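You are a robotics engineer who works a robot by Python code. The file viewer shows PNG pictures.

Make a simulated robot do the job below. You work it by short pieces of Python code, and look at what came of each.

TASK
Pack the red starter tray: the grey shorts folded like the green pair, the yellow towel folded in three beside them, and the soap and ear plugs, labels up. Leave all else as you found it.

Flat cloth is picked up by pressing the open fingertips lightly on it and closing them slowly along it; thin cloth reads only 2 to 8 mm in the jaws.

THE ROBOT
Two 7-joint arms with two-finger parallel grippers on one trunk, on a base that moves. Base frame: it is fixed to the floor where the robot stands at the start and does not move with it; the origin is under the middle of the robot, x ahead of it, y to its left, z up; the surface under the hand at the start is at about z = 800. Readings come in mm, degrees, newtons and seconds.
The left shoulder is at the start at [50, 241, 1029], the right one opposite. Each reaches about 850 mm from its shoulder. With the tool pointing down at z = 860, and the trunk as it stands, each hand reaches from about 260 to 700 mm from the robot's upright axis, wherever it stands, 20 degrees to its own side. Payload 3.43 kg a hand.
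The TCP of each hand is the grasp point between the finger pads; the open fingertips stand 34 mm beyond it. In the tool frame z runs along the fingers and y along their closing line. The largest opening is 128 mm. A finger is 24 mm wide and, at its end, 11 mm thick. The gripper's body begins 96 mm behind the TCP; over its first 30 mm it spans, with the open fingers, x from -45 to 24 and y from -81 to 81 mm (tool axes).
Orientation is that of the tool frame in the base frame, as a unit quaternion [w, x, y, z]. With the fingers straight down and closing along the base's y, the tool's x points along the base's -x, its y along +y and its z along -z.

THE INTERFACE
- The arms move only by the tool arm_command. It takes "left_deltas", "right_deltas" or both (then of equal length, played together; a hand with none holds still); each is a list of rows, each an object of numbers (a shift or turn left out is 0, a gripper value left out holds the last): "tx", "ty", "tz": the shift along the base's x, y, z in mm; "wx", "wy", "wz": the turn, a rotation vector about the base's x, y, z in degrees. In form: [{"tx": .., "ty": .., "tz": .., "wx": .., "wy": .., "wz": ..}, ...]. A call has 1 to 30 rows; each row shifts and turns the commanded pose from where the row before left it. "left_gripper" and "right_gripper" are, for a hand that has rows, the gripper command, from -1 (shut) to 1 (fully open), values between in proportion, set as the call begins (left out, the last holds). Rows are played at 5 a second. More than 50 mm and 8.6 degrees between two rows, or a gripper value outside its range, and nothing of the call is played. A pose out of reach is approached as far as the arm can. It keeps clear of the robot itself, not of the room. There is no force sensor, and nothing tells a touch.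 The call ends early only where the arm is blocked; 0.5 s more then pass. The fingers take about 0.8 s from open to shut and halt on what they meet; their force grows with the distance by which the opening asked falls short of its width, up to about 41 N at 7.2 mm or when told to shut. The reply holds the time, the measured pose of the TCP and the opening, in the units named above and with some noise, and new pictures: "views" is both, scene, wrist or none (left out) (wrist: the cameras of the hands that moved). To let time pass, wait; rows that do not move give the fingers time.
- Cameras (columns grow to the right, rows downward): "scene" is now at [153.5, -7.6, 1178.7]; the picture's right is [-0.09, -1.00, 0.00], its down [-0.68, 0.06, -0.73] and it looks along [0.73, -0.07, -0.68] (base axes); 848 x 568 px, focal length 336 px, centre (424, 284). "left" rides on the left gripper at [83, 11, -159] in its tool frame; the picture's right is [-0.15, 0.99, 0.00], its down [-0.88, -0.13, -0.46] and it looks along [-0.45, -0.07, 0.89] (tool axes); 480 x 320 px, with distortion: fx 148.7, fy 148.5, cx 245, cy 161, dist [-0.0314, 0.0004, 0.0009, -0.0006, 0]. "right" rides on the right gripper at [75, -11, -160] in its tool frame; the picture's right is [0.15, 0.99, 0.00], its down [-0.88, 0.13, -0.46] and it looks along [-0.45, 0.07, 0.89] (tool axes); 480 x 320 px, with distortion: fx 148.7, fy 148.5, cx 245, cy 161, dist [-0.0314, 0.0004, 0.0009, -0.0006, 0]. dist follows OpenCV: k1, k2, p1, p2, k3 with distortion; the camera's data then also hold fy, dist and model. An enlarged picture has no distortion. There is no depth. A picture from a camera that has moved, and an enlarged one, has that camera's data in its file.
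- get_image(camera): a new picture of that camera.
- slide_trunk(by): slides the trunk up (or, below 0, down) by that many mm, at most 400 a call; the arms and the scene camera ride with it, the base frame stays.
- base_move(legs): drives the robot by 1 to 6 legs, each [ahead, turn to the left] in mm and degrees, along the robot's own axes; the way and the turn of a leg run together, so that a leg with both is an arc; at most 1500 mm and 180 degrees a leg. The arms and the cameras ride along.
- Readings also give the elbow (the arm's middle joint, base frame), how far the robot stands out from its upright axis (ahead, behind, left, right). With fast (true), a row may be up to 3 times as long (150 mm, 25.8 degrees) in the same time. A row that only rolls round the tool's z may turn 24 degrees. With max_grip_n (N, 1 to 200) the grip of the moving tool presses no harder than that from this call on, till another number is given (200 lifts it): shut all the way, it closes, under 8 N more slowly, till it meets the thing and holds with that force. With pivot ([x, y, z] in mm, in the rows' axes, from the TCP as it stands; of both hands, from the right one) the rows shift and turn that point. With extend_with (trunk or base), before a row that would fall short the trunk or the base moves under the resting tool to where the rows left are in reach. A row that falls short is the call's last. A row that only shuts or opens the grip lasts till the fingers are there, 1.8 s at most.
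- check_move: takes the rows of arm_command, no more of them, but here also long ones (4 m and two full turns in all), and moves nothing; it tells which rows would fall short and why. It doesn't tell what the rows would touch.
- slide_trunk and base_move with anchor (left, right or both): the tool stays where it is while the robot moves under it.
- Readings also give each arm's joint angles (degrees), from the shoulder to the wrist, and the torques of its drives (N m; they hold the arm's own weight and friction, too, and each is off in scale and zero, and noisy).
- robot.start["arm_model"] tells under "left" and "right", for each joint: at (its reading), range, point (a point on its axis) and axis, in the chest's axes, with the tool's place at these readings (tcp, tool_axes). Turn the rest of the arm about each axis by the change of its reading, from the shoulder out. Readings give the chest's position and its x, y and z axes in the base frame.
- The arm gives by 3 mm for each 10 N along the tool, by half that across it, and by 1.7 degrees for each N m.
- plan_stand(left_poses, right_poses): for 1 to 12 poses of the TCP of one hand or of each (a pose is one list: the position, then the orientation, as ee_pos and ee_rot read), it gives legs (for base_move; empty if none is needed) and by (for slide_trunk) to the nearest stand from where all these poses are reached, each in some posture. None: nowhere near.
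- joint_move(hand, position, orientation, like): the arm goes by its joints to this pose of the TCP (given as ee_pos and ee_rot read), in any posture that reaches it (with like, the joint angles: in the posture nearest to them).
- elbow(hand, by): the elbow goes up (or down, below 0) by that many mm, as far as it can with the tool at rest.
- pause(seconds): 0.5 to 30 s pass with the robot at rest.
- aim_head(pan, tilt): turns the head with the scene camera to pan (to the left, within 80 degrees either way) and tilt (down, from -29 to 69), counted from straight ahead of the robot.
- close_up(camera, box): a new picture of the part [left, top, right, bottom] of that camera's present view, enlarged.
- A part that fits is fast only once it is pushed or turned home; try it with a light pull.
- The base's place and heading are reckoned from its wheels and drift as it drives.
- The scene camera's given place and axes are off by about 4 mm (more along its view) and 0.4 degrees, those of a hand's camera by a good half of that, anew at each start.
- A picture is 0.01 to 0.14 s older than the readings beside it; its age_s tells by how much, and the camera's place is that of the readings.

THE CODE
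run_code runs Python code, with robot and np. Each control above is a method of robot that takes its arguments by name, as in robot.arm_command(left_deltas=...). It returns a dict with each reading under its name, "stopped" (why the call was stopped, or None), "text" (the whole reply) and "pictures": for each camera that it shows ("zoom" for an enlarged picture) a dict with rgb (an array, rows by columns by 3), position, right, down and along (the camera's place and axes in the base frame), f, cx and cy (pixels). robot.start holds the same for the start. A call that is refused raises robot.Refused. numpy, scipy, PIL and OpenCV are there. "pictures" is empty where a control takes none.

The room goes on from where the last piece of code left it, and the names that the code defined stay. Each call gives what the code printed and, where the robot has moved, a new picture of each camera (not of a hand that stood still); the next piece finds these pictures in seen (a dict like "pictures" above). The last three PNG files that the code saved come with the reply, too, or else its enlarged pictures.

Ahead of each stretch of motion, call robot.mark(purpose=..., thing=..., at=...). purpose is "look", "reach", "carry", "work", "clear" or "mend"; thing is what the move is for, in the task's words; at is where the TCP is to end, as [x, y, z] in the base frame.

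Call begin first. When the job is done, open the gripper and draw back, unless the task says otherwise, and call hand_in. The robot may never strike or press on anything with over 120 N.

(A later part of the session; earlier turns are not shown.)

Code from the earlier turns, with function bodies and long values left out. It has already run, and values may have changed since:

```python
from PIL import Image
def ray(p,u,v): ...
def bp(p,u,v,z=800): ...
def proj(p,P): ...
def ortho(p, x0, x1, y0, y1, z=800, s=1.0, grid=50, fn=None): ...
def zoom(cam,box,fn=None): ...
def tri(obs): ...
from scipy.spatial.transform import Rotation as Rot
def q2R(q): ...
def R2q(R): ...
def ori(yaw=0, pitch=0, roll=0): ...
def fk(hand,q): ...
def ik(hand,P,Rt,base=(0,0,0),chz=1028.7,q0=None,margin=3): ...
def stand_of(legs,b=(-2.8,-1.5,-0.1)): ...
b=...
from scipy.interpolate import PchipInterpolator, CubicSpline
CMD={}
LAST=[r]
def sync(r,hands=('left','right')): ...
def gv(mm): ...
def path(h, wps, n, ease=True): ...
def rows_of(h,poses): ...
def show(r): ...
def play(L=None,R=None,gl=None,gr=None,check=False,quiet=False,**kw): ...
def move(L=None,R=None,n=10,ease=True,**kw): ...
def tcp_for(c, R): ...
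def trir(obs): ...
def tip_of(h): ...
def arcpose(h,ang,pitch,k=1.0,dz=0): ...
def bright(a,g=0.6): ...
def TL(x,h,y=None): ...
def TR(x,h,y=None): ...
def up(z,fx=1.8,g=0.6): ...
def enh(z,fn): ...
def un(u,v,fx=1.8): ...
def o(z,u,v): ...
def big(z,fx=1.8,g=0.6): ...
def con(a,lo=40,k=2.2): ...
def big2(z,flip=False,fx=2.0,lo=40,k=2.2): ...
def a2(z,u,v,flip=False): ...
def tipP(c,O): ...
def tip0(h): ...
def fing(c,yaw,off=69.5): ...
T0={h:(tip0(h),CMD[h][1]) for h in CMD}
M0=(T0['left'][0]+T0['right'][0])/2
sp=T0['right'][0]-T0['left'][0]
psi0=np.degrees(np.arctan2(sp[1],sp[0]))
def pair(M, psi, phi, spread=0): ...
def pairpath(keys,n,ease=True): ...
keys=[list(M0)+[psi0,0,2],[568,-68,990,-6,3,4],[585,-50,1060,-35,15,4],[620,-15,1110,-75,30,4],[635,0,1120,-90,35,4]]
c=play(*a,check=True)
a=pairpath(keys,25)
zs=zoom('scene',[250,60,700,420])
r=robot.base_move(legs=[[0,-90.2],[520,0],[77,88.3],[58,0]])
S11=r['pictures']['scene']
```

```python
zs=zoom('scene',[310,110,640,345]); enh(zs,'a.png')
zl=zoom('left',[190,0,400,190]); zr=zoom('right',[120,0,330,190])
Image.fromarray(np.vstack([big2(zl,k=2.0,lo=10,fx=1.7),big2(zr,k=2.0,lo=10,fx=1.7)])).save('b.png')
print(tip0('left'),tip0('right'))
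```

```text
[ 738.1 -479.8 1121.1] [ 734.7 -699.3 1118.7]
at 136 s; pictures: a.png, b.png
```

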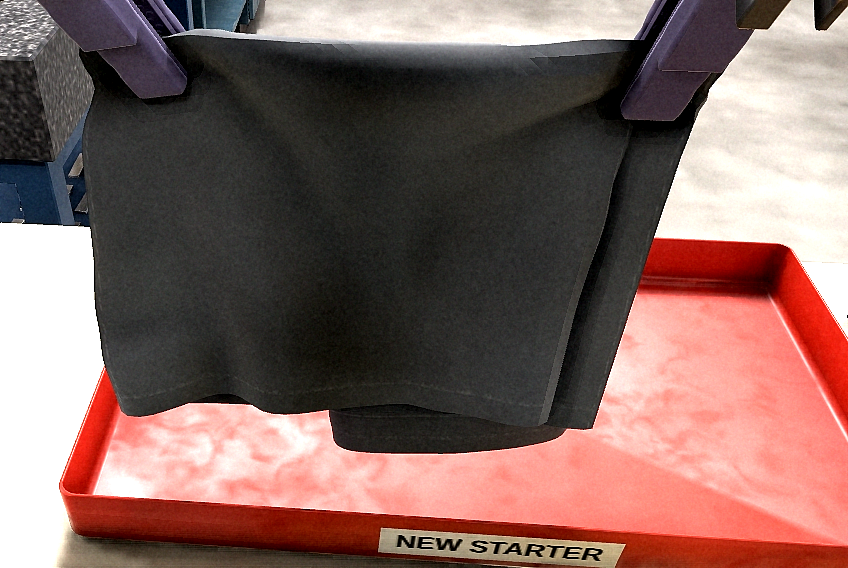

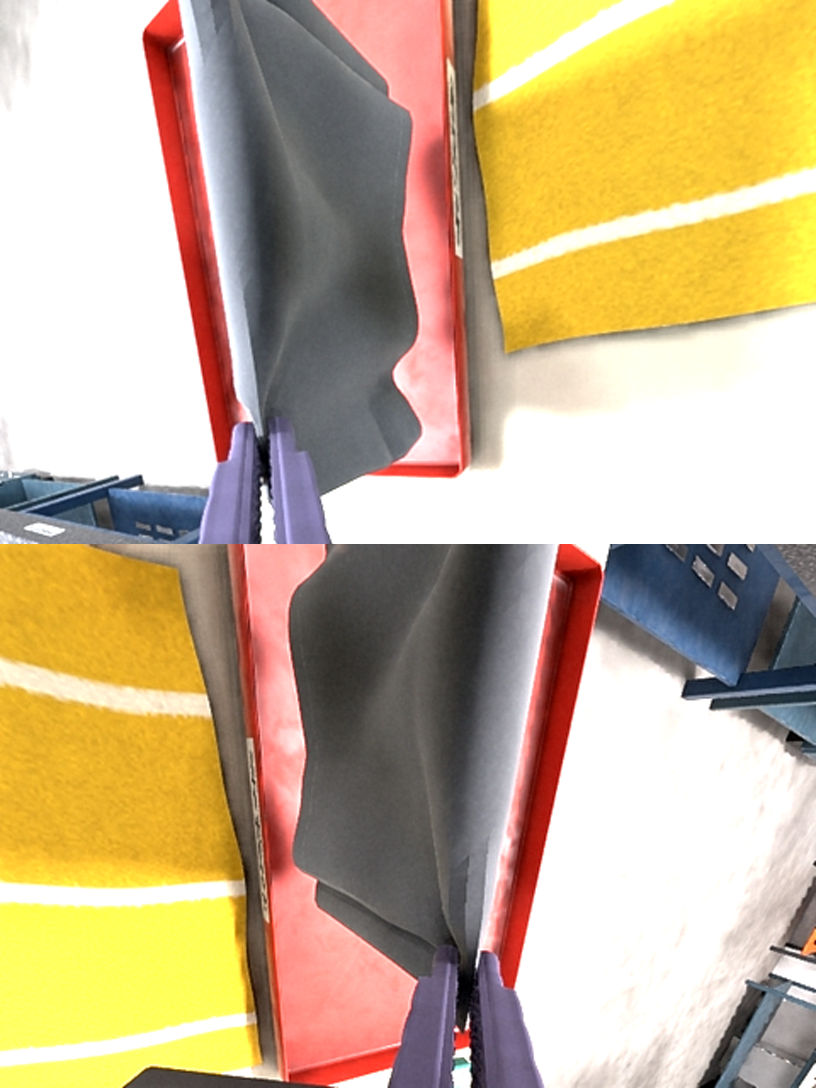

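```python
def a17(z,u,v): return (z,(u+.5)/1.7-.5,(v+.5)/1.7-.5)
print('outer hem R',trir([(zs,542,425),a17(zl,411,112),a17(zr,295,868-544)]))
print('inner hem R',trir([(zs,595,429),a17(zl,388,88),a17(zr,317,903-544)]))
print('hem L',trir([(zs,128,415),a17(zl,421,432)]))
print('tray near-left',trir([(zs,62,490),a17(zl,464,473)]))
print('tray far-right',trir([(zs,790,246),a17(zl,144,33)]))
def atx(z,u,v,x): d=ray(z,u,v); return z['position']+d*(x-z['position'][0])/d[0]
print('waist',[atx(zs,u,v,x) for u,v in [(340,448),(450,453),(560,436)] for x in (750,775)])
print('tray',[bp(*a17(zl,u,v),851) for u,v in [(464,473),(144,33)]],bp(*a17(zr,603,570-544),851))
```

```text
outer hem R (array([ 697.9, -685.9,  938.5]), [[-6.9, 2.0], [-0.4, -2.9], [0.5, 0.9]])
inner hem R (array([ 719.5, -722.8,  915.4]), [[-12.5, 1.9], [-0.2, -3.2], [0.4, 2.9]])
hem L (array([ 716.3, -440.7,  916.2]), [[4.8, -0.5], [0.7, 1.8]])
tray near-left (array([ 694.6, -390.4,  864.2]), [[0.4, -0.0], [0.1, 0.2]])
tray far-right (array([1052.1, -995. ,  842.1]), [[-3.3, 2.5], [-1.3, -1.7]])
waist [array([ 750. , -573.1,  857.5]), array([ 775. , -573.4,  830.7]), array([ 750. , -650.4,  857.3]), array([ 775. , -655.6,  830.6]), array([ 750. , -722. ,  879.1]), array([ 775. , -731.8,  853.7])]
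tray [array([ 697.5, -387.2,  851. ]), array([1040.1, -980.1,  851. ])] [1053.8 -393.3  851. ]
at 136 s; pictures: none, as the robot has not moved
```

```python
r=robot.get_image(camera='scene'); sync(r); show(r)
Mn=(tip0('left')+tip0('right'))/2; sp_=tip0('right')-tip0('left'); psn=np.degrees(np.arctan2(sp_[1],sp_[0])); print(Mn,psn)
k0=list(Mn)+[-91.5,35,4]
k1=[k0,[880,-582,1108,-91.5,41,4],[1026,-578,1060,-91.5,48,4]]
k2=[k1[-1],[1004,-578,1033,-91.5,48,4],[963,-577,999,-91.5,48,4],[926,-576,970,-91.5,47,4],[850,-574,896,-91.5,46,4],[787,-572,836,-91.5,45,4]]
a=pairpath(k1,16); b=pairpath(k2,14)
print([np.round(p[0]-CMD[h][0],1) for p,h in zip(pair(k0[:3],*k0[3:]),('left','right'))])
c=play(a[0]+b[0],a[1]+b[1],check=True)
if 'every row' in c['text']:
    robot.mark(purpose='carry',thing='grey shorts',at=[763,-682,860])
    r=play(*a,views='both')
    zs=zoom('scene',[320,110,620,300]); enh(zs,'a.png')
    zl=zoom('left',[190,0,430,190]); zr=zoom('right',[90,0,330,190])
    Image.fromarray(np.vstack([big2(zl,k=1.6,lo=10,fx=1.7),big2(zr,k=1.6,lo=10,fx=1.7)])).save('b.png')
```

```text
Traceback (most recent call last):
  File "code53", line 1, in <module>
    r=robot.get_image(camera='scene'); sync(r); show(r)
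                                       ~~~~^^^
  File "code11", line 5, in sync
    for h in hands: CMD[h]=(np.array(r[h+'_ee_pos'],float),q2R(r[h+'_ee_rot']))
                                     ~^^^^^^^^^^^^^
KeyError: 'left_ee_pos'
at 139 s; pictures: none, as the robot has not moved
```

```python
Mn=(tip0('left')+tip0('right'))/2; sp_=tip0('right')-tip0('left'); psn=np.degrees(np.arctan2(sp_[1],sp_[0])); print(Mn,psn)
k0=list(Mn)+[-91.5,35,4]
k1=[k0,[880,-582,1108,-91.5,41,4],[1026,-578,1060,-91.5,48,4]]
k2=[k1[-1],[1004,-578,1033,-91.5,48,4],[963,-577,999,-91.5,48,4],[926,-576,970,-91.5,47,4],[850,-574,896,-91.5,46,4],[787,-572,836,-91.5,45,4]]
a=pairpath(k1,16); b=pairpath(k2,14)
print([np.round(p[0]-CMD[h][0],1) for p,h in zip(pair(k0[:3],*k0[3:]),('left','right'))])
c=play(a[0]+b[0],a[1]+b[1],check=True)
if 'every row' in c['text']:
    robot.mark(purpose='carry',thing='grey shorts',at=[763,-682,860])
    r=play(*a,views='both')
    zs=zoom('scene',[320,110,620,300]); enh(zs,'a.png')
    zl=zoom('left',[190,0,430,190]); zr=zoom('right',[90,0,330,190])
    Image.fromarray(np.vstack([big2(zl,k=1.6,lo=10,fx=1.7),big2(zr,k=1.6,lo=10,fx=1.7)])).save('b.png')
```

```text
[ 736.4 -589.5 1119.9] -90.87497383567518
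[array([0.2, 0. , 0.1]), array([-0.3, -0.2, -0.1])]
every row is in reach
left_deltas max step 29.852258727551522 1.047139836527731
right_deltas max step 29.861221763170946 1.047139836527723
left [1002.8 -459.2 1082.2] err [-0.5 -0.4 -0.5] rot err 0.2 gap 5.9 q [  96.   16.  -80.   42. -101.   53.  -69.] tq [18.04, 0.39, 6.59, 1.96]
right [ 998.5 -687.4 1082. ] err [-0.5 -0.3  0.3] rot err 0.4 gap 7.4 q [ 101.    1.  -91.   30. -109.   58.  -55.] tq [19.21, 0.44, 2.07, -0.96]
t 142.2 base [208.1, -572.9, -1.5] chest [205.9, -572.0, 1130.5] stopped None
at 143 s; pictures: scene, right, left, a.png, b.png
```

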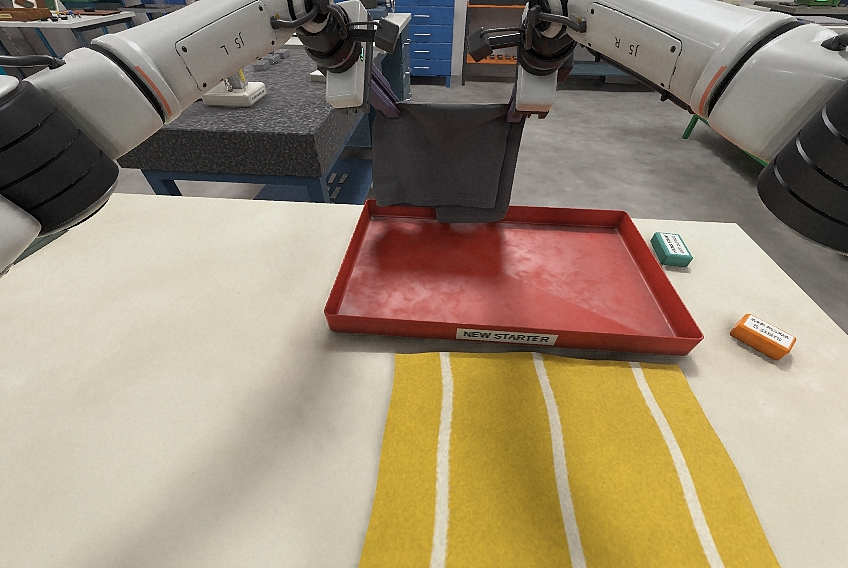

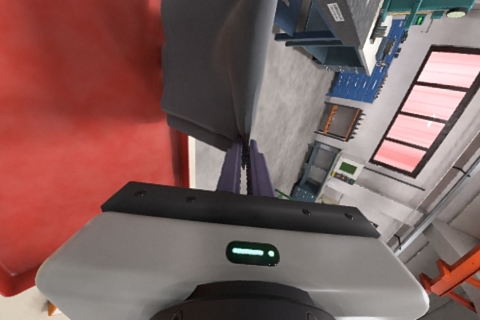

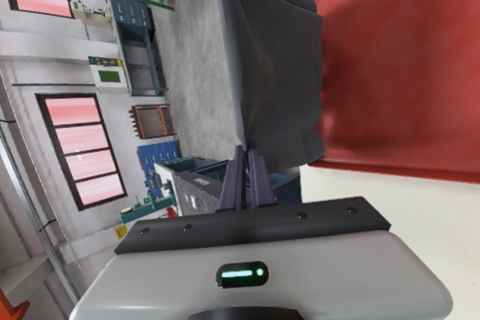

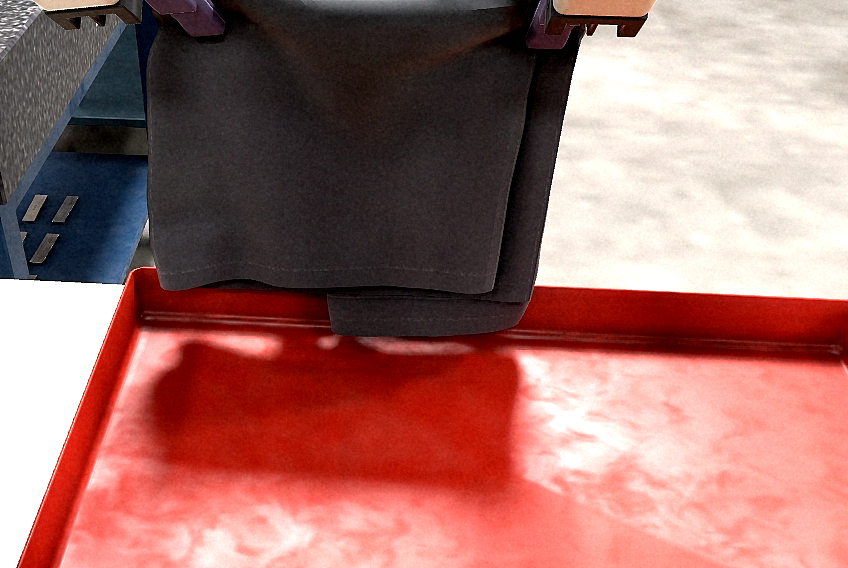

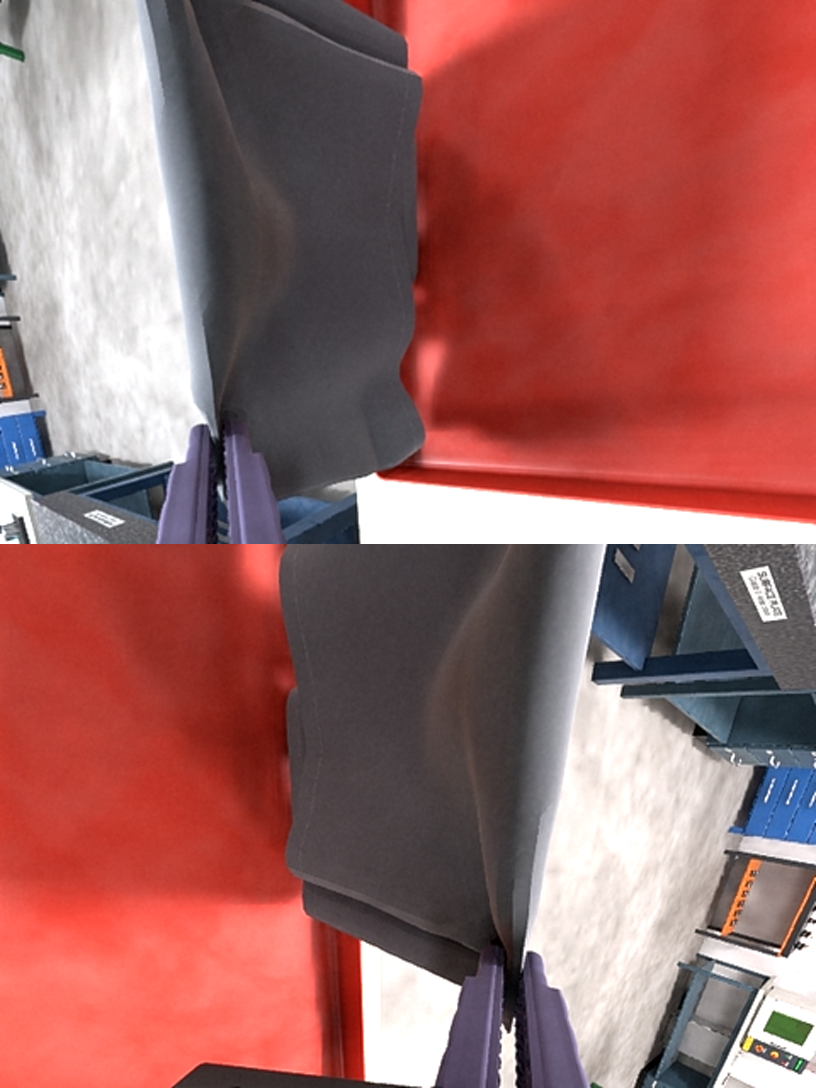

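```python
print([atx(zs,400,337,x) for x in (1000,1020,1040)],atx(zs,165,289,1010),atx(zs,528,302,1030))
b1=pairpath(k2[:4]+[[900,-575,945,-91.5,47,4]],11)
r=play(*b1,views='both')
zs=zoom('scene',[320,130,620,330]); enh(zs,'a.png')
zl=zoom('left',[150,0,430,190]); zr=zoom('right',[90,0,370,190])
Image.fromarray(np.vstack([big2(zl,k=1.6,lo=10,fx=1.7),big2(zr,k=1.6,lo=10,fx=1.7)])).save('b.png')
```

```text
[array([1000. , -615.9,  832. ]), array([1020. , -617.4,  818.1]), array([1040. , -618.8,  804.2])] [1010.  -426.2  863.1] [1030.  -718.7  849.5]
left [ 877.6 -455.8  968.2] err [-0.1 -0.   0. ] rot err 0.3 gap 5.9 q [  87.   39.  -88.   92. -125.   51.  -32.] tq [14.22, 0.02, 10.3, 1.42]
right [ 873.  -684.4  966.8] err [-0.4 -0.2 -0.3] rot err 0.2 gap 7.4 q [  97.   24. -101.   87. -129.   64.  -14.] tq [16.34, 0.09, 6.21, -1.17]
t 146.1 base [208.1, -572.9, -1.5] chest [205.9, -572.0, 1134.0] stopped None
at 146 s; pictures: scene, right, left, a.png, b.png
```

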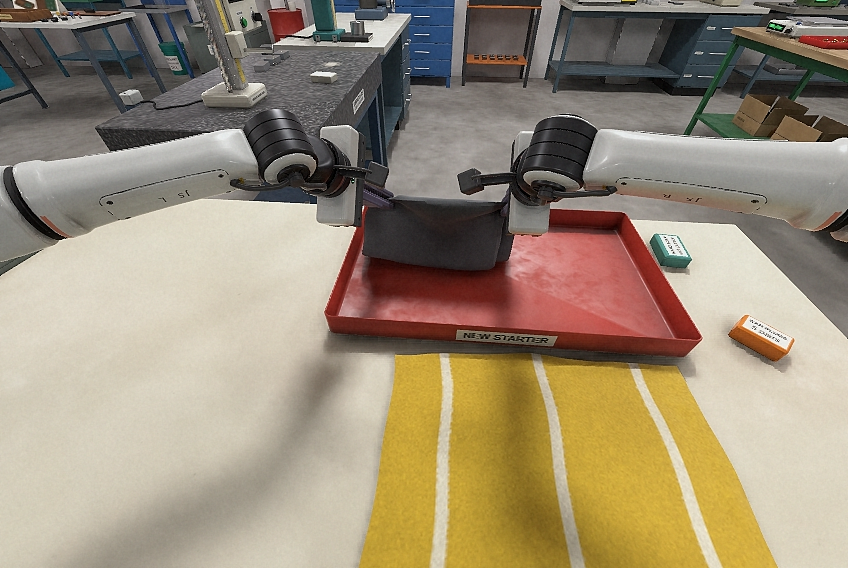

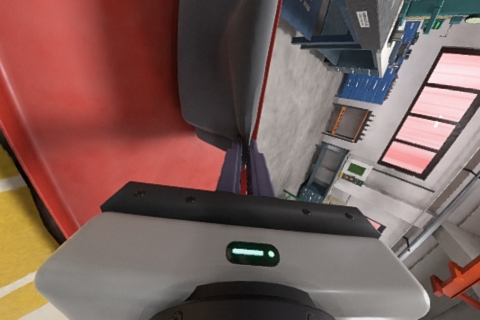

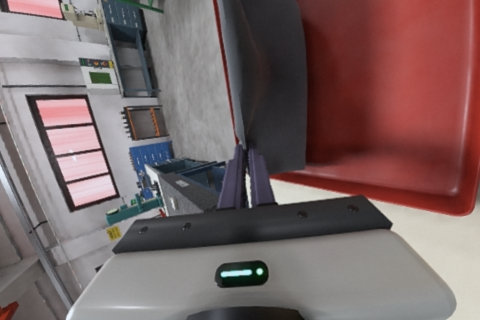

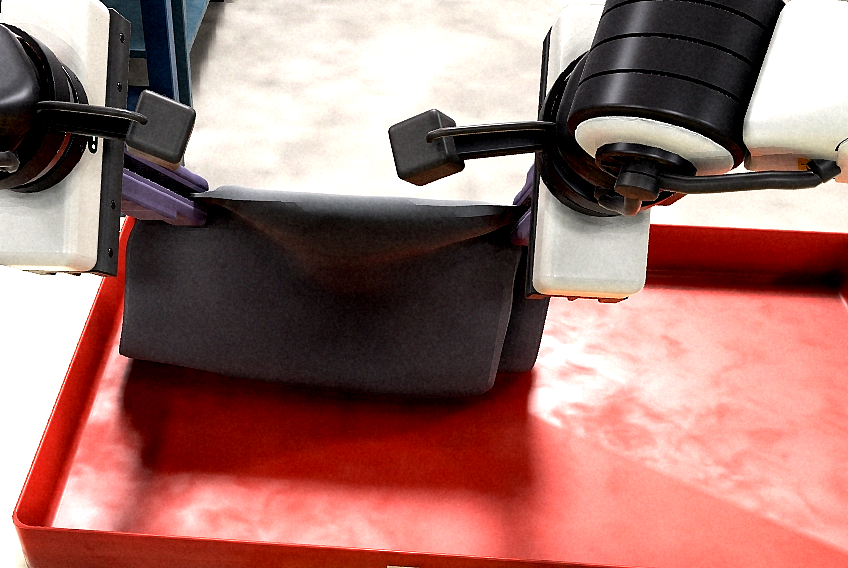

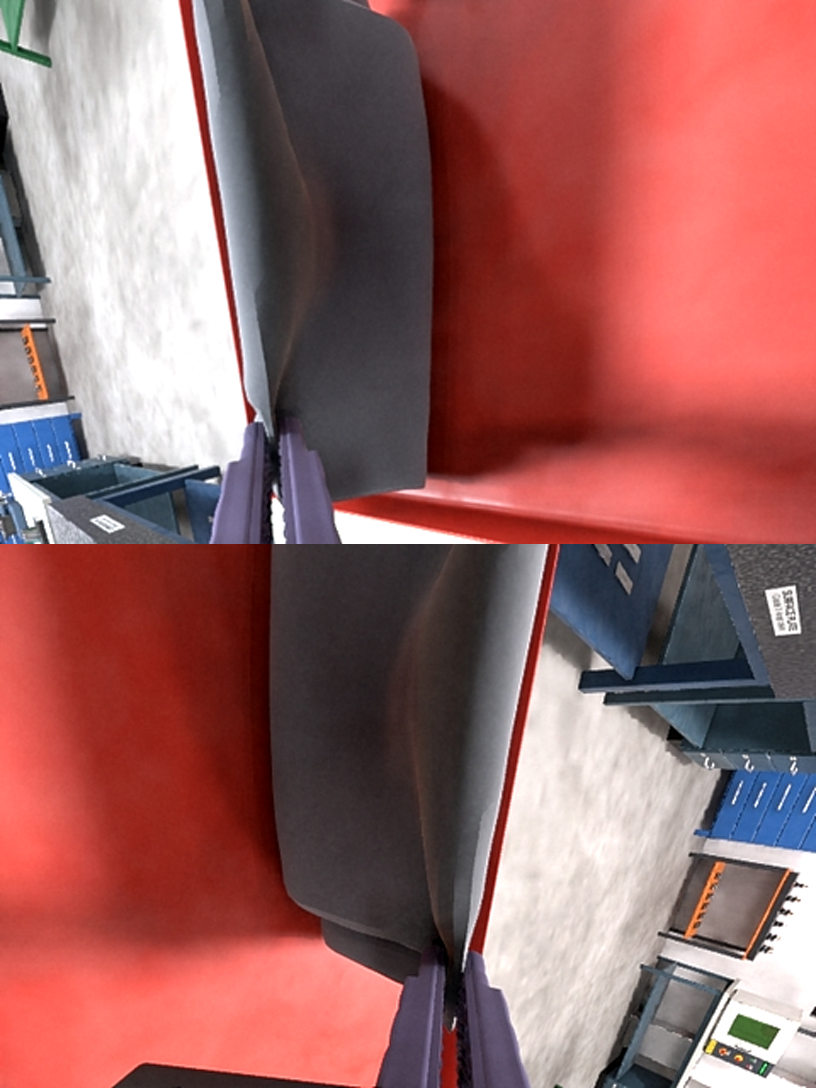

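```python
print(tip0('left'),tip0('right'))
k3=[[900,-575,945,-91.5,47,4],[848,-574,894,-91.5,47,4],[786,-572,834,-91.5,47,4]]
b2=pairpath(k3,10)
c=play(*b2,check=True)
if 'every row' in c['text']:
    robot.mark(purpose='carry',thing='grey shorts',at=[760,-682,857])
    r=play(*b2,views='both')
    zs=zoom('scene',[320,170,620,370]); enh(zs,'a.png')
    zl=zoom('left',[130,0,410,190]); zr=zoom('right',[90,0,370,190])
    Image.fromarray(np.vstack([big2(zl,k=1.6,lo=10,fx=1.7),big2(zr,k=1.6,lo=10,fx=1.7)])).save('b.png')
```

```text
[ 901.7 -465.2  946.1] [ 898.3 -684.8  943.9]
every row is in reach
left_deltas max step 20.25121992881012 0.0
right_deltas max step 20.25121992881012 0.0
left [ 762.9 -452.9  857.1] err [-0.8 -0.1 -0.1] rot err 0.3 gap 5.9 q [  72.   49.  -92.  116. -153.   53.  -10.] tq [11.03, 1.2, 8.86, 2.74]
right [ 759.  -681.6  856.6] err [-0.4 -0.4  0.5] rot err 0.3 gap 7.4 q [  88.   29. -109.  111. -149.   73.   10.] tq [13.16, -0.94, 5.91, 0.04]
t 148.9 base [208.1, -572.9, -1.5] chest [205.8, -572.0, 1130.4] stopped None
at 149 s; pictures: scene, right, left, a.png, b.png
```

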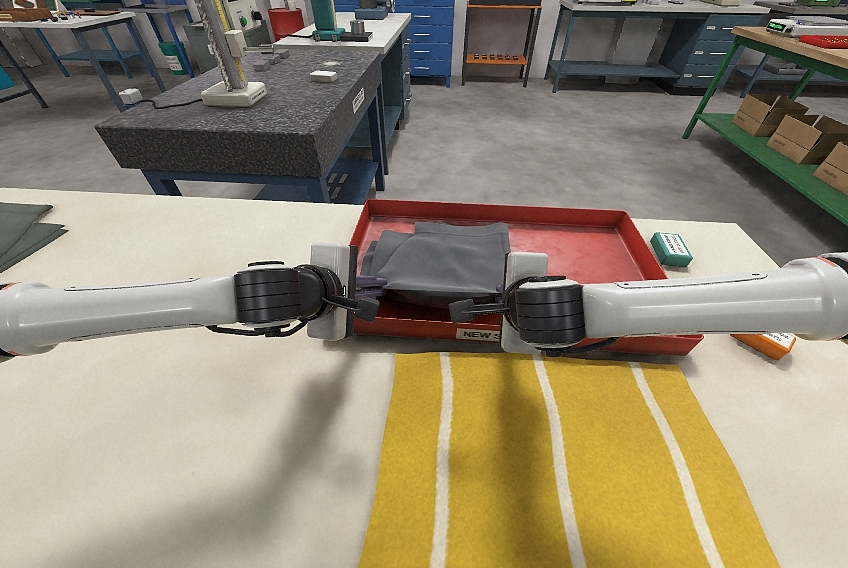

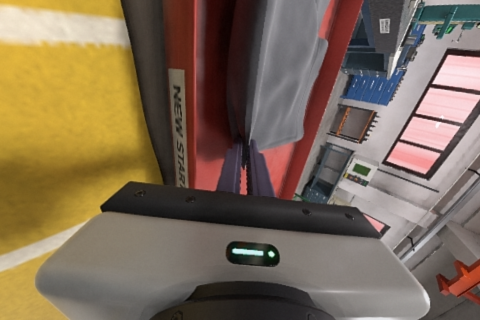

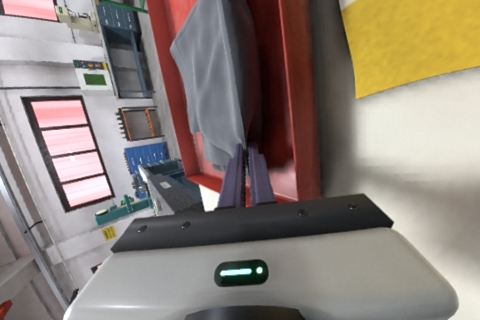

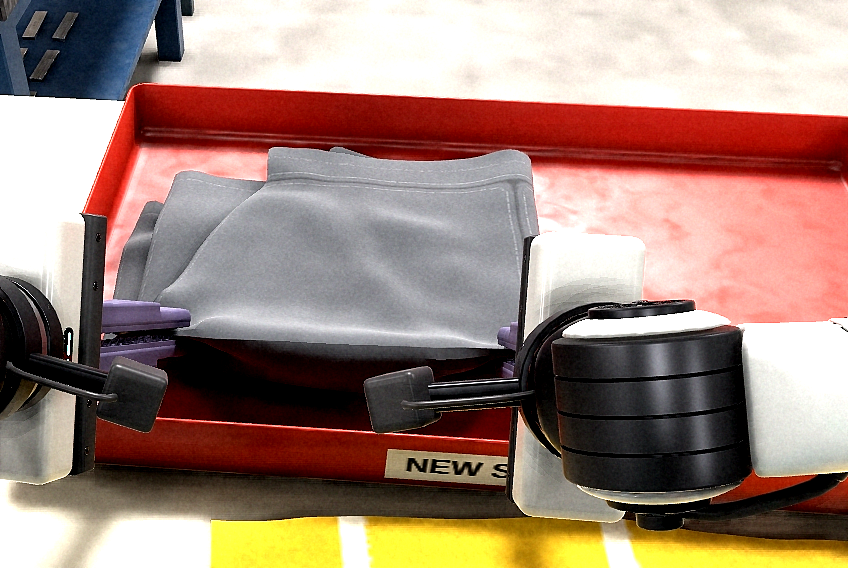

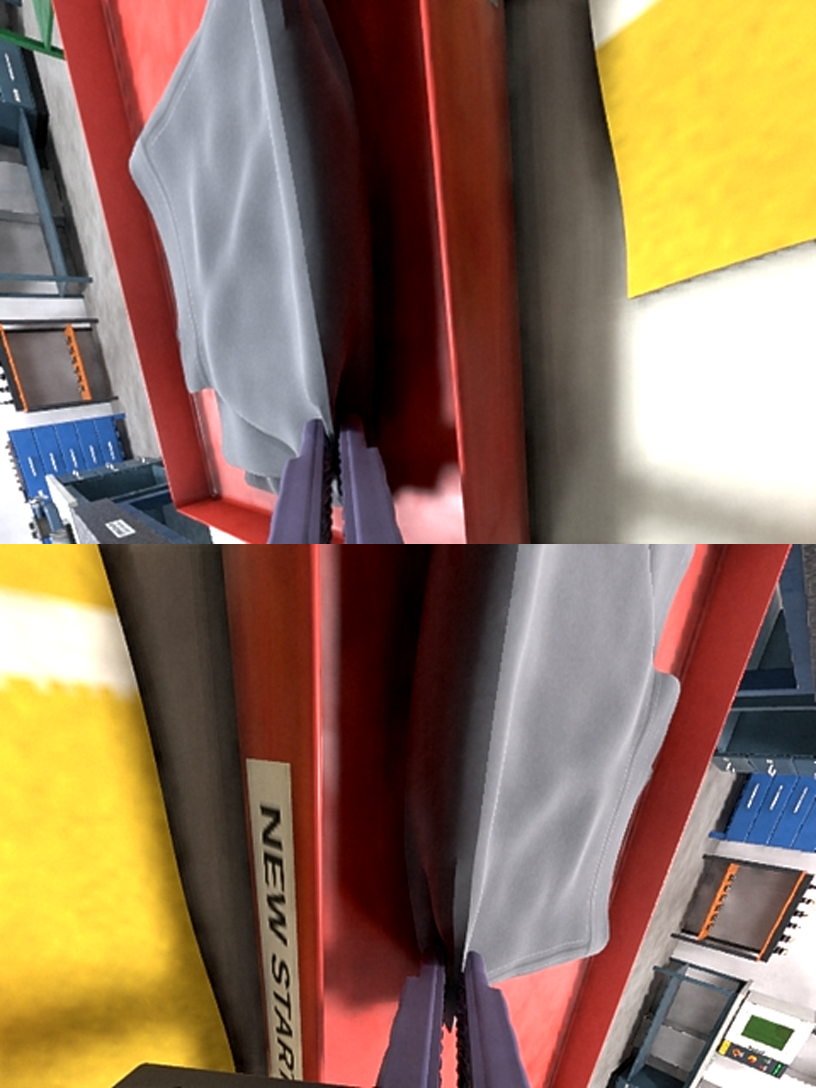

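```python
S12=r['pictures']['scene']
print('towel far',bp(S11,395,353,805),bp(S11,680,364,805),'sides',bp(S11,359,567,805),bp(S11,780,567,805))
print('shorts right',bp(zs,533,160,825),bp(zs,537,230,825),'left',bp(zs,117,285,812),bp(zs,147,203,812),'waist',bp(zs,270,150,825))
print('tray floor right',bp(zs,843,168,803))
def orr(yaw,pitch,roll): return ori(yaw,pitch,roll)
Q0={'left':np.array([85,20,-92,80,-120,65,-110.]),'right':np.array([85,25,-92,70,-115,60,-130.])}
def test(poses,base,chz,flip):
    worst=0; qs=[]
    for h in poses:
        q=Q0[h]+([0,0,0,0,0,0,180] if flip[h] else 0)
        for P,O in poses[h]:
            q,e=ik(h,P,O,base,chz,q0=q,margin=5); qs.append((h,np.round(q),round(e)))
            worst=max(worst,e+max(0,30-q[3]))
    return worst,qs
res=[]
for far in ('right','left'):
  near='left' if far=='right' else 'right'
  for ye,D in ((-885,1),(-735,-1)):
    keys=[(ye,1092,5),(ye+135*D,945,25),(ye+22*D,835,35)]
    for by in ((-620,-660,-700,-740) if far=='right' else (-880,-920,-960,-1000)):
        flip={far:True,near:False}
        poses={h:[(lambda O:(tcp_for([x,y,z],O),O))(ori(180 if flip[h] else 0,40,D*ro)) for y,z,ro in keys] for h,x in ((far,972),(near,747))}
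        w,qs=test(poses,(208,by,-1.5),1150,flip); res.append((w,far,ye,by,qs))
for x in sorted(res,key=lambda x:x[0])[:6]:
    print(round(x[0],1),x[1:4]); [print('    ',q) for q in x[4]]
```

```text
towel far [ 664.2 -502.4  805. ] [ 671.1 -961.4  805. ] sides [ 392.8 -496.4  805. ] [ 420.1 -949.9  805. ]
shorts right [1007.2 -724.5  825. ] [ 917.5 -717.   825. ] left [ 852.5 -411.   812. ] [ 948.8 -416.4  812. ] waist [1008.4 -509.8  825. ]
tray floor right [1042.9 -992.   803. ]
5.4 ('left', -885, -1000)
     ('left', array([ 104.,    8.,  -86.,   43., -112.,   75.,   36.]), 0)
     ('left', array([  94.,   22., -100.,   60., -127.,   69.,   40.]), 0)
     ('left', array([  79.,   -9., -107.,   25., -135.,   64.,   43.]), 0)
     ('right', array([ 110.,   -6.,  -83.,   78., -111.,   90.,  -96.]), 0)
     ('right', array([  90.,  -17.,  -92.,   71., -131.,   67.,  -75.]), 0)
     ('right', array([  74.,    9.,  -98.,   95., -155.,   56.,  -61.]), 0)
24.0 ('right', -735, -620)
     ('right', array([ 105.,    1.,  -87.,   34., -109.,   72.,   31.]), 0)
     ('right', array([  94.,   16., -101.,   54., -125.,   66.,   38.]), 0)
     ('right', array([  76.,  -18.,  -92.,   10., -147.,   59.,   35.]), 4)
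     ('left', array([ 109.,   -3.,  -83.,   81., -112.,   92.,  -94.]), 0)
     ('left', array([  89.,  -13.,  -91.,   74., -133.,   70.,  -73.]), 0)
     ('left', array([  73.,   13.,  -97.,   98., -157.,   58.,  -60.]), 0)
25.3 ('left', -885, -960)
     ('left', array([ 105.,    1.,  -86.,   35., -112.,   74.,   35.]), 0)
     ('left', array([  94.,   16., -100.,   56., -127.,   70.,   42.]), 0)
     ('left', array([  76.,  -18.,  -91.,   11., -149.,   62.,   38.]), 7)
     ('right', array([ 110.,    1.,  -83.,   86., -110.,   90.,  -95.]), 0)
     ('right', array([  90.,   -9.,  -91.,   81., -133.,   69.,  -73.]), 0)
     ('right', array([  73.,   17.,  -97.,  101., -156.,   55.,  -63.]), 0)
30.7 ('right', -735, -660)
     ('right', array([ 105.,   -9.,  -86.,   22., -109.,   71.,   29.]), 0)
     ('right', array([  94.,   10., -101.,   50., -125.,   68.,   40.]), 0)
     ('right', array([  75.,  -18.,  -90.,   16., -151.,   62.,   38.]), 17)
     ('left', array([ 109.,    5.,  -82.,   89., -111.,   92.,  -93.]), 0)
     ('left', array([  89.,   -6.,  -91.,   84., -134.,   71.,  -72.]), 0)
     ('left', array([  72.,   20.,  -96.,  104., -157.,   57.,  -62.]), 0)
33.9 ('left', -885, -920)
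     ('left', array([ 105.,  -10.,  -85.,   20., -112.,   73.,   32.]), 0)
     ('left', array([  93.,   10., -100.,   52., -127.,   71.,   43.]), 0)
     ('left', array([  75.,  -18.,  -90.,   17., -151.,   64.,   41.]), 21)
     ('right', array([ 109.,    9.,  -83.,   93., -110.,   90.,  -95.]), 0)
     ('right', array([  89.,   -2.,  -91.,   89., -134.,   71.,  -73.]), 0)
     ('right', array([  72.,   24.,  -95.,  106., -156.,   53.,  -66.]), 0)
40.2 ('right', -735, -700)
     ('right', array([ 106.,  -18.,  -89.,   10., -105.,   69.,   27.]), 6)
     ('right', array([  95.,    3., -105.,   45., -121.,   67.,   41.]), 0)
     ('right', array([  75.,  -18.,  -90.,   21., -152.,   63.,   41.]), 31)
     ('left', array([ 109.,   12.,  -82.,   96., -110.,   92.,  -94.]), 0)
     ('left', array([  88.,    2.,  -90.,   92., -135.,   73.,  -72.]), 0)
     ('left', array([  71.,   28.,  -95.,  109., -157.,   55.,  -64.]), 0)
at 149 s; pictures: none, as the robot has not moved
```

```python
flip={'right':True,'left':False}
for by in (-573,-540):
  for pf,pn,ro in ((40,40,35),(45,35,35),(45,40,30)):
    keys=[(-735,1092,0),(-870,945,25),(-758,835,ro)]
    poses={h:[(lambda O:(tcp_for([x,y,z],O),O))(ori(180 if flip[h] else 0,p,-rr)) for y,z,rr in keys] for h,x,p in (('right',972,pf),('left',747,pn))}
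    w,qs=test(poses,(208,by,-1.5),1130,flip); print(by,pf,pn,ro,round(w,1)); [print('    ',q) for q in qs]
print('pickup')
for bx in (-20,30,80):
  for pf,pn in ((40,35),(35,25)):
    poses={h:[(lambda O:(tcp_for([x,-648,z],O),O))(ori(180 if flip[h] else 0,p,0)) for z in (803,950)] for h,x,p in (('right',638,pf),('left',412,pn))}
    w,qs=test(poses,(bx,-568,-1.5),1130,flip); print(bx,pf,pn,round(w,1),[ (q[1][[1,3,4,5,6]].tolist()) for q in qs])
```

```text
-573 40 40 35 16.8
     ('right', array([ 106.,   10.,  -84.,   39., -106.,   72.,   29.]), 0)
     ('right', array([  95.,   22.,  -99.,   56., -125.,   66.,   33.]), 0)
     ('right', array([  83.,   -4., -107.,   33., -134.,   65.,   42.]), 0)
     ('left', array([ 112.,  -16.,  -82.,   63., -111.,   94., -102.]), 0)
     ('left', array([  91.,  -18.,  -90.,   68., -131.,   66.,  -75.]), 17)
     ('left', array([  76.,    4.,  -96.,   91., -153.,   59.,  -60.]), 0)
-573 45 35 35 14.9
     ('right', array([ 105.,   16.,  -85.,   51., -110.,   69.,   37.]), 0)
     ('right', array([  95.,   26., -100.,   64., -130.,   63.,   39.]), 0)
     ('right', array([  83.,    2., -108.,   44., -141.,   64.,   49.]), 0)
     ('left', array([ 113.,  -18.,  -81.,   56., -107.,   95., -107.]), 0)
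     ('left', array([  93.,  -18.,  -90.,   64., -123.,   63.,  -80.]), 15)
     ('left', array([  77.,    6.,  -96.,   90., -145.,   55.,  -66.]), 0)
-573 45 40 30 16.8
     ('right', array([ 105.,   16.,  -85.,   51., -110.,   69.,   37.]), 0)
     ('right', array([  95.,   26., -100.,   64., -130.,   63.,   39.]), 0)
     ('right', array([  84.,    5., -106.,   48., -139.,   63.,   51.]), 0)
     ('left', array([ 112.,  -16.,  -82.,   63., -111.,   94., -102.]), 0)
     ('left', array([  91.,  -18.,  -90.,   68., -131.,   66.,  -75.]), 17)
     ('left', array([  79.,    1.,  -98.,   89., -148.,   62.,  -62.]), 0)
-540 40 40 35 39.6
     ('right', array([ 105.,   14.,  -83.,   41., -106.,   72.,   27.]), 0)
     ('right', array([  95.,   26.,  -98.,   57., -125.,   64.,   31.]), 0)
     ('right', array([  83.,    3., -106.,   40., -136.,   65.,   42.]), 0)
     ('left', array([ 118.,  -18.,  -90.,   60., -102.,   85., -100.]), 14)
     ('left', array([  90.,  -18.,  -90.,   67., -133.,   61.,  -75.]), 40)
     ('left', array([  76.,   -2.,  -97.,   85., -152.,   59.,  -60.]), 0)
-540 45 35 35 37.8
     ('right', array([ 105.,   20.,  -85.,   53., -109.,   68.,   35.]), 0)
     ('right', array([  94.,   30.,  -99.,   64., -130.,   61.,   36.]), 0)
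     ('right', array([  83.,    8., -107.,   49., -142.,   64.,   49.]), 0)
     ('left', array([ 118.,  -18.,  -90.,   57.,  -97.,   85., -104.]), 19)
     ('left', array([  91.,  -18.,  -90.,   64., -125.,   59.,  -80.]), 38)
     ('left', array([  78.,   -1.,  -96.,   83., -143.,   54.,  -65.]), 0)
-540 45 40 30 39.6
     ('right', array([ 105.,   20.,  -85.,   53., -109.,   68.,   35.]), 0)
     ('right', array([  94.,   30.,  -99.,   64., -130.,   61.,   36.]), 0)
     ('right', array([  84.,   11., -104.,   52., -141.,   62.,   50.]), 0)
     ('left', array([ 118.,  -18.,  -90.,   60., -102.,   85., -100.]), 14)
     ('left', array([  90.,  -18.,  -90.,   67., -133.,   61.,  -75.]), 40)
     ('left', array([  79.,   -5.,  -98.,   82., -147.,   61.,  -62.]), 0)
pickup
-20 40 35 0.0 [[19.0, 80.0, -137.0, 64.0, 74.0], [20.0, 84.0, -124.0, 76.0, 66.0], [-1.0, 104.0, -135.0, 94.0, -71.0], [-1.0, 106.0, -120.0, 105.0, -78.0]]
-20 35 25 0.0 [[17.0, 76.0, -129.0, 64.0, 69.0], [18.0, 78.0, -117.0, 76.0, 62.0], [1.0, 99.0, -123.0, 89.0, -78.0], [1.0, 99.0, -108.0, 100.0, -83.0]]
30 40 35 0.0 [[23.0, 94.0, -142.0, 71.0, 81.0], [24.0, 97.0, -126.0, 82.0, 73.0], [-3.0, 111.0, -136.0, 101.0, -64.0], [-4.0, 113.0, -117.0, 110.0, -69.0]]
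30 35 25 0.0 [[22.0, 90.0, -133.0, 70.0, 77.0], [23.0, 92.0, -119.0, 82.0, 69.0], [-1.0, 107.0, -124.0, 94.0, -70.0], [-1.0, 107.0, -107.0, 105.0, -74.0]]
80 40 35 0.0 [[26.0, 105.0, -145.0, 77.0, 87.0], [27.0, 109.0, -127.0, 88.0, 79.0], [-8.0, 116.0, -136.0, 107.0, -57.0], [-8.0, 118.0, -109.0, 110.0, -57.0]]
80 35 25 0.0 [[25.0, 102.0, -137.0, 76.0, 83.0], [26.0, 104.0, -120.0, 87.0, 76.0], [-4.0, 113.0, -124.0, 99.0, -62.0], [-5.0, 113.0, -105.0, 110.0, -65.0]]
at 149 s; pictures: none, as the robot has not moved
```

```python
b3=pairpath([k3[-1],[781,-572,828,-91.5,47,2]],2,ease=False)
r=play(*b3,quiet=True)
robot.mark(purpose='clear',thing='grey shorts',at=[750,-800,1010])
def back(h,d,up=0): P,O=CMD[h]; return (P-d*O.as_matrix()[:,2]+[0,0,up],O)
seq=[(0,0),(0,0),(5,1),(18,3),(36,7),(54,16)]
L=[back('left',*s) for s in seq]; R=[back('right',*s) for s in seq]
c=play(L,R,check=True)
if 'every row' in c['text']:
    r=play(L,R,gl=22,gr=22,quiet=True)
    OLt=ori(-1,30); ORt=ori(179,40)
    a=(path('left',[([690,-425,965],ori(50,38)),([640,-400,1000],OLt)],15),path('right',[([715,-735,970],ori(-135,43)),([750,-800,1010],ORt)],15))
    c=play(*a,check=True)
    if 'every row' in c['text']:
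        r=play(*a,gl=72,gr=72,views='both')
        zs=zoom('scene',[320,170,620,370]); enh(zs,'a.png')
        ortho(zs,650,1100,-1000,-350,z=820,s=1.5,fn='b.png');
```

```text
every row is in reach
left_deltas max step 24.814166146593333 0.0
right_deltas max step 25.019341891029974 0.0
every row is in reach
left_deltas max step 11.740850846785403 7.824763710962017
right_deltas max step 13.669131115496949 7.546562182267771
left [ 639.5 -399.8 1000.6] err [-0.5  0.2  0.6] rot err 0.1 gap 71.9 q [ 109.   52.  -94.  134. -104.   86.  -98.] tq [9.43, -0.89, 7.74, -0.84]
right [ 749.1 -800.1 1010.5] err [-0.9 -0.1  0.5] rot err 0.1 gap 72.0 q [  90.   53.  -79.  117. -120.   81.   64.] tq [11.69, 0.05, 5.62, 0.2]
t 159.7 base [208.1, -572.9, -1.5] chest [205.7, -571.8, 1132.5] stopped None
at 160 s; pictures: scene, right, left, a.png, b.png
```

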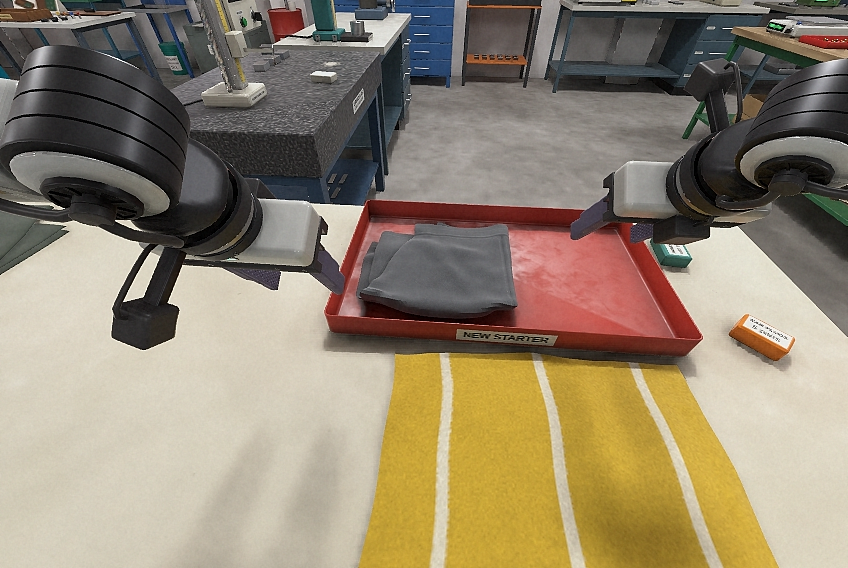

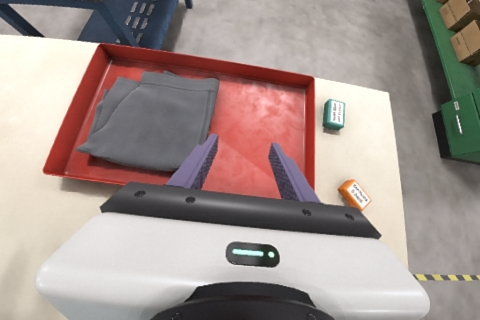

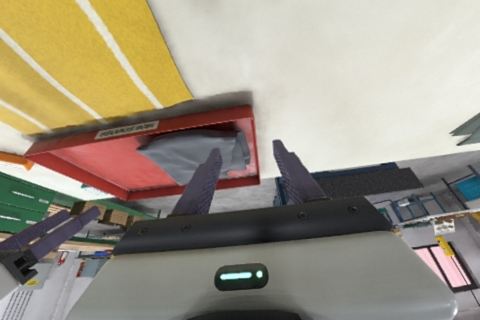

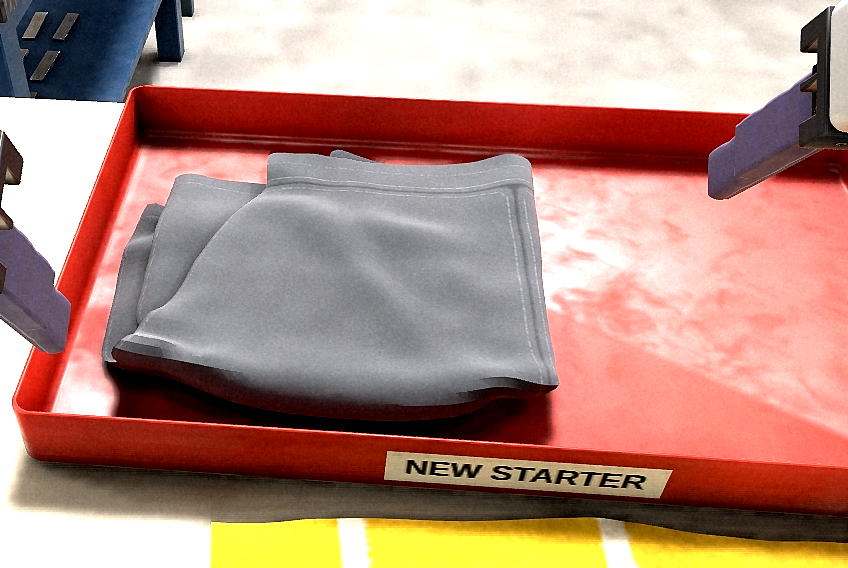

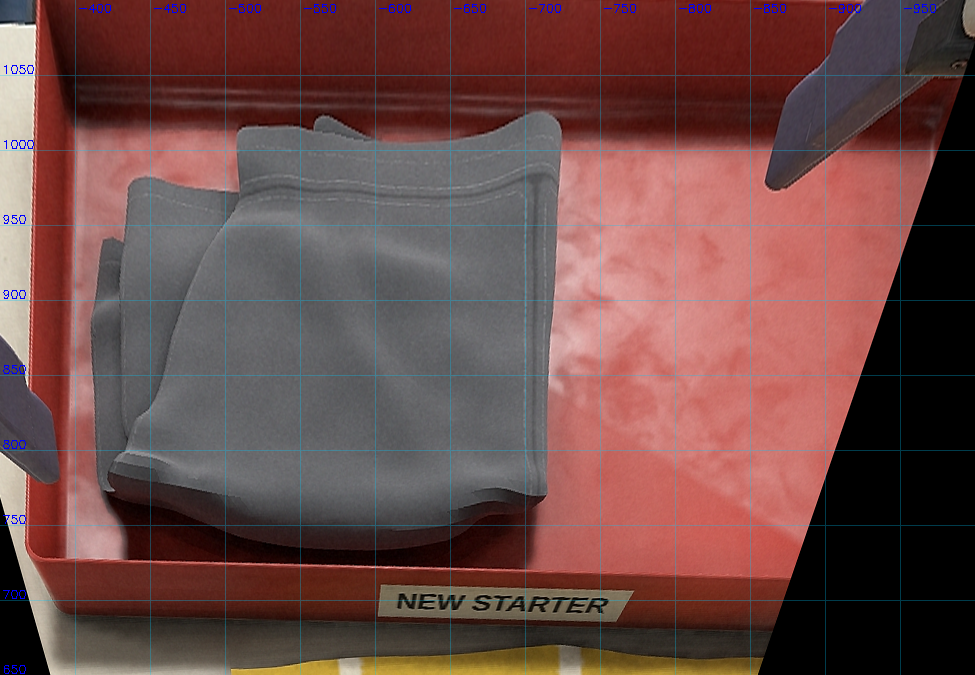

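```python
P13=r['pictures']
z1=zoom('scene',[385,205,525,275]); enh(z1,'a.png')
zr=zoom('right',[95,55,225,142]); zl=zoom('left',[130,115,265,205])
Image.fromarray(np.vstack([big2(zr,k=1.7,lo=10,fx=1.9),big2(zl,True,k=1.7,lo=10,fx=1.9)])).save('b.png')
```

```text
at 160 s; pictures: a.png, b.png
```

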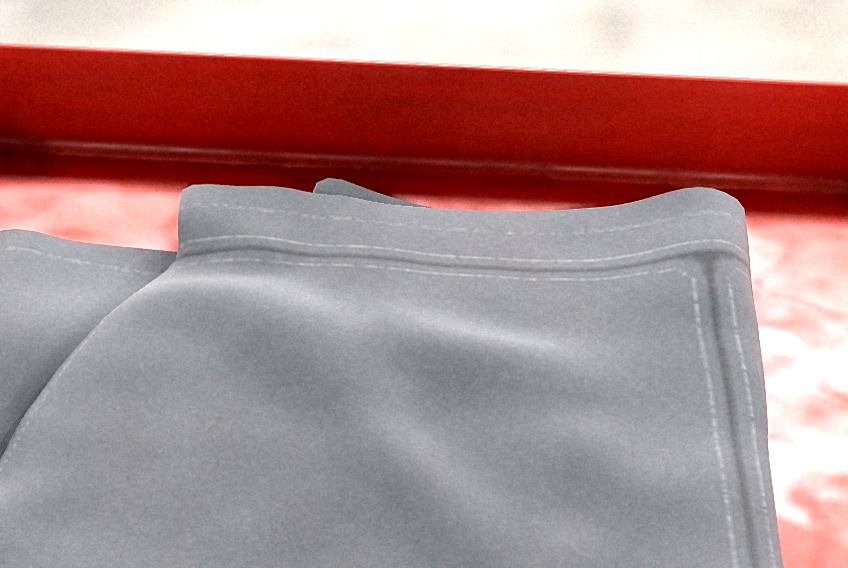

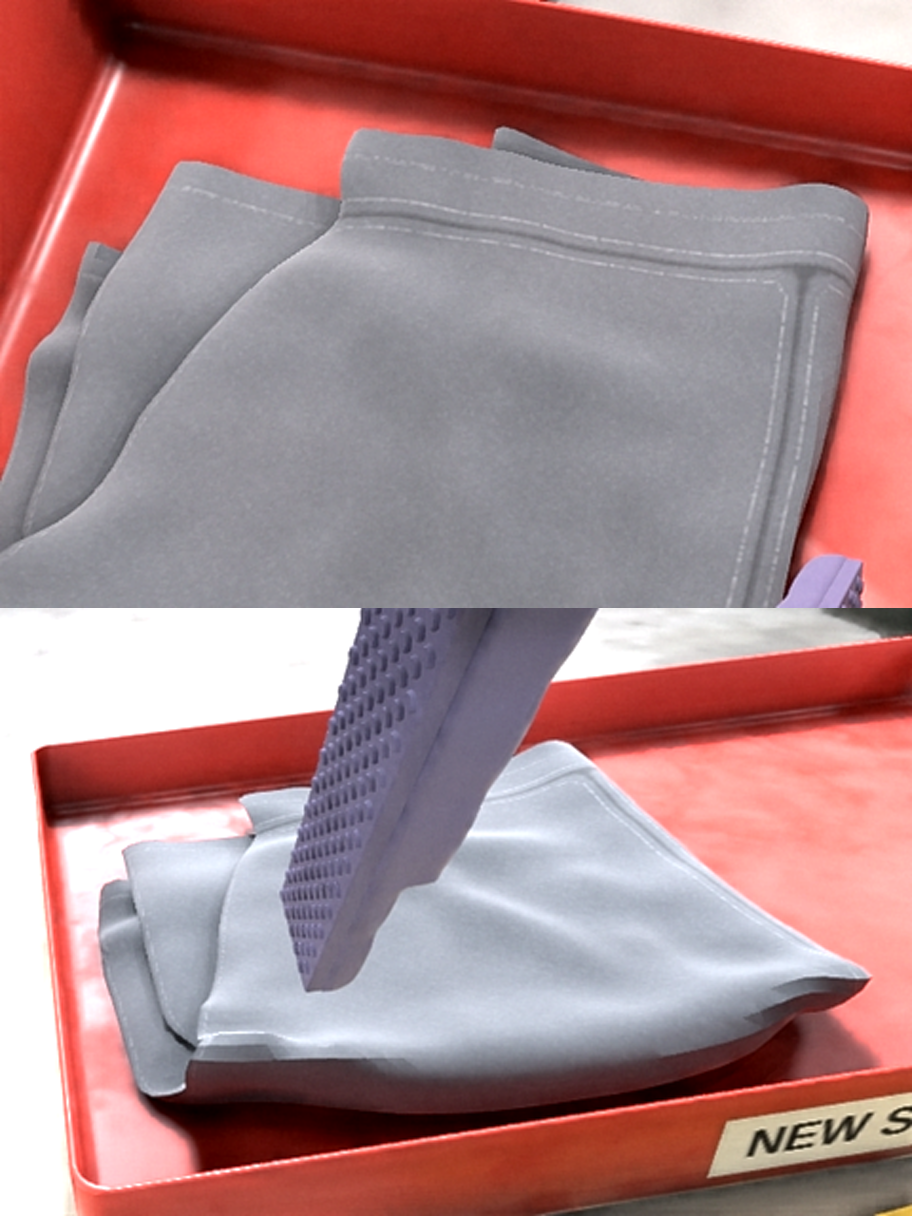

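```python
robot.mark(purpose='reach',thing='yellow towel',at=[620,-650,838])
sync(LAST[0])
r=robot.base_move(legs=[[-150,0]]); sync(r); show(r)
S14=r['pictures']['scene']
zs=zoom('scene',[350,270,790,540],'a.png')
ortho(zs,340,760,-1020,-440,z=805,s=1.8,fn='b.png');
```

```text
left [ 488.1 -395.2 1000.8] err [0. 0. 0.] rot err 0.0 gap 71.9 q [ 109.   52.  -94.  133. -104.   86.  -98.] tq [8.88, -1.14, 7.59, -0.66]
right [ 598.6 -795.4 1010.6] err [0. 0. 0.] rot err 0.0 gap 72.0 q [  90.   53.  -79.  117. -120.   81.   64.] tq [12.61, -0.52, 6.17, -0.43]
t 161.3 base [56.1, -573.0, -1.1] chest [54.5, -568.5, 1132.6] stopped None
at 161 s; pictures: scene, right, left, a.png, b.png
```

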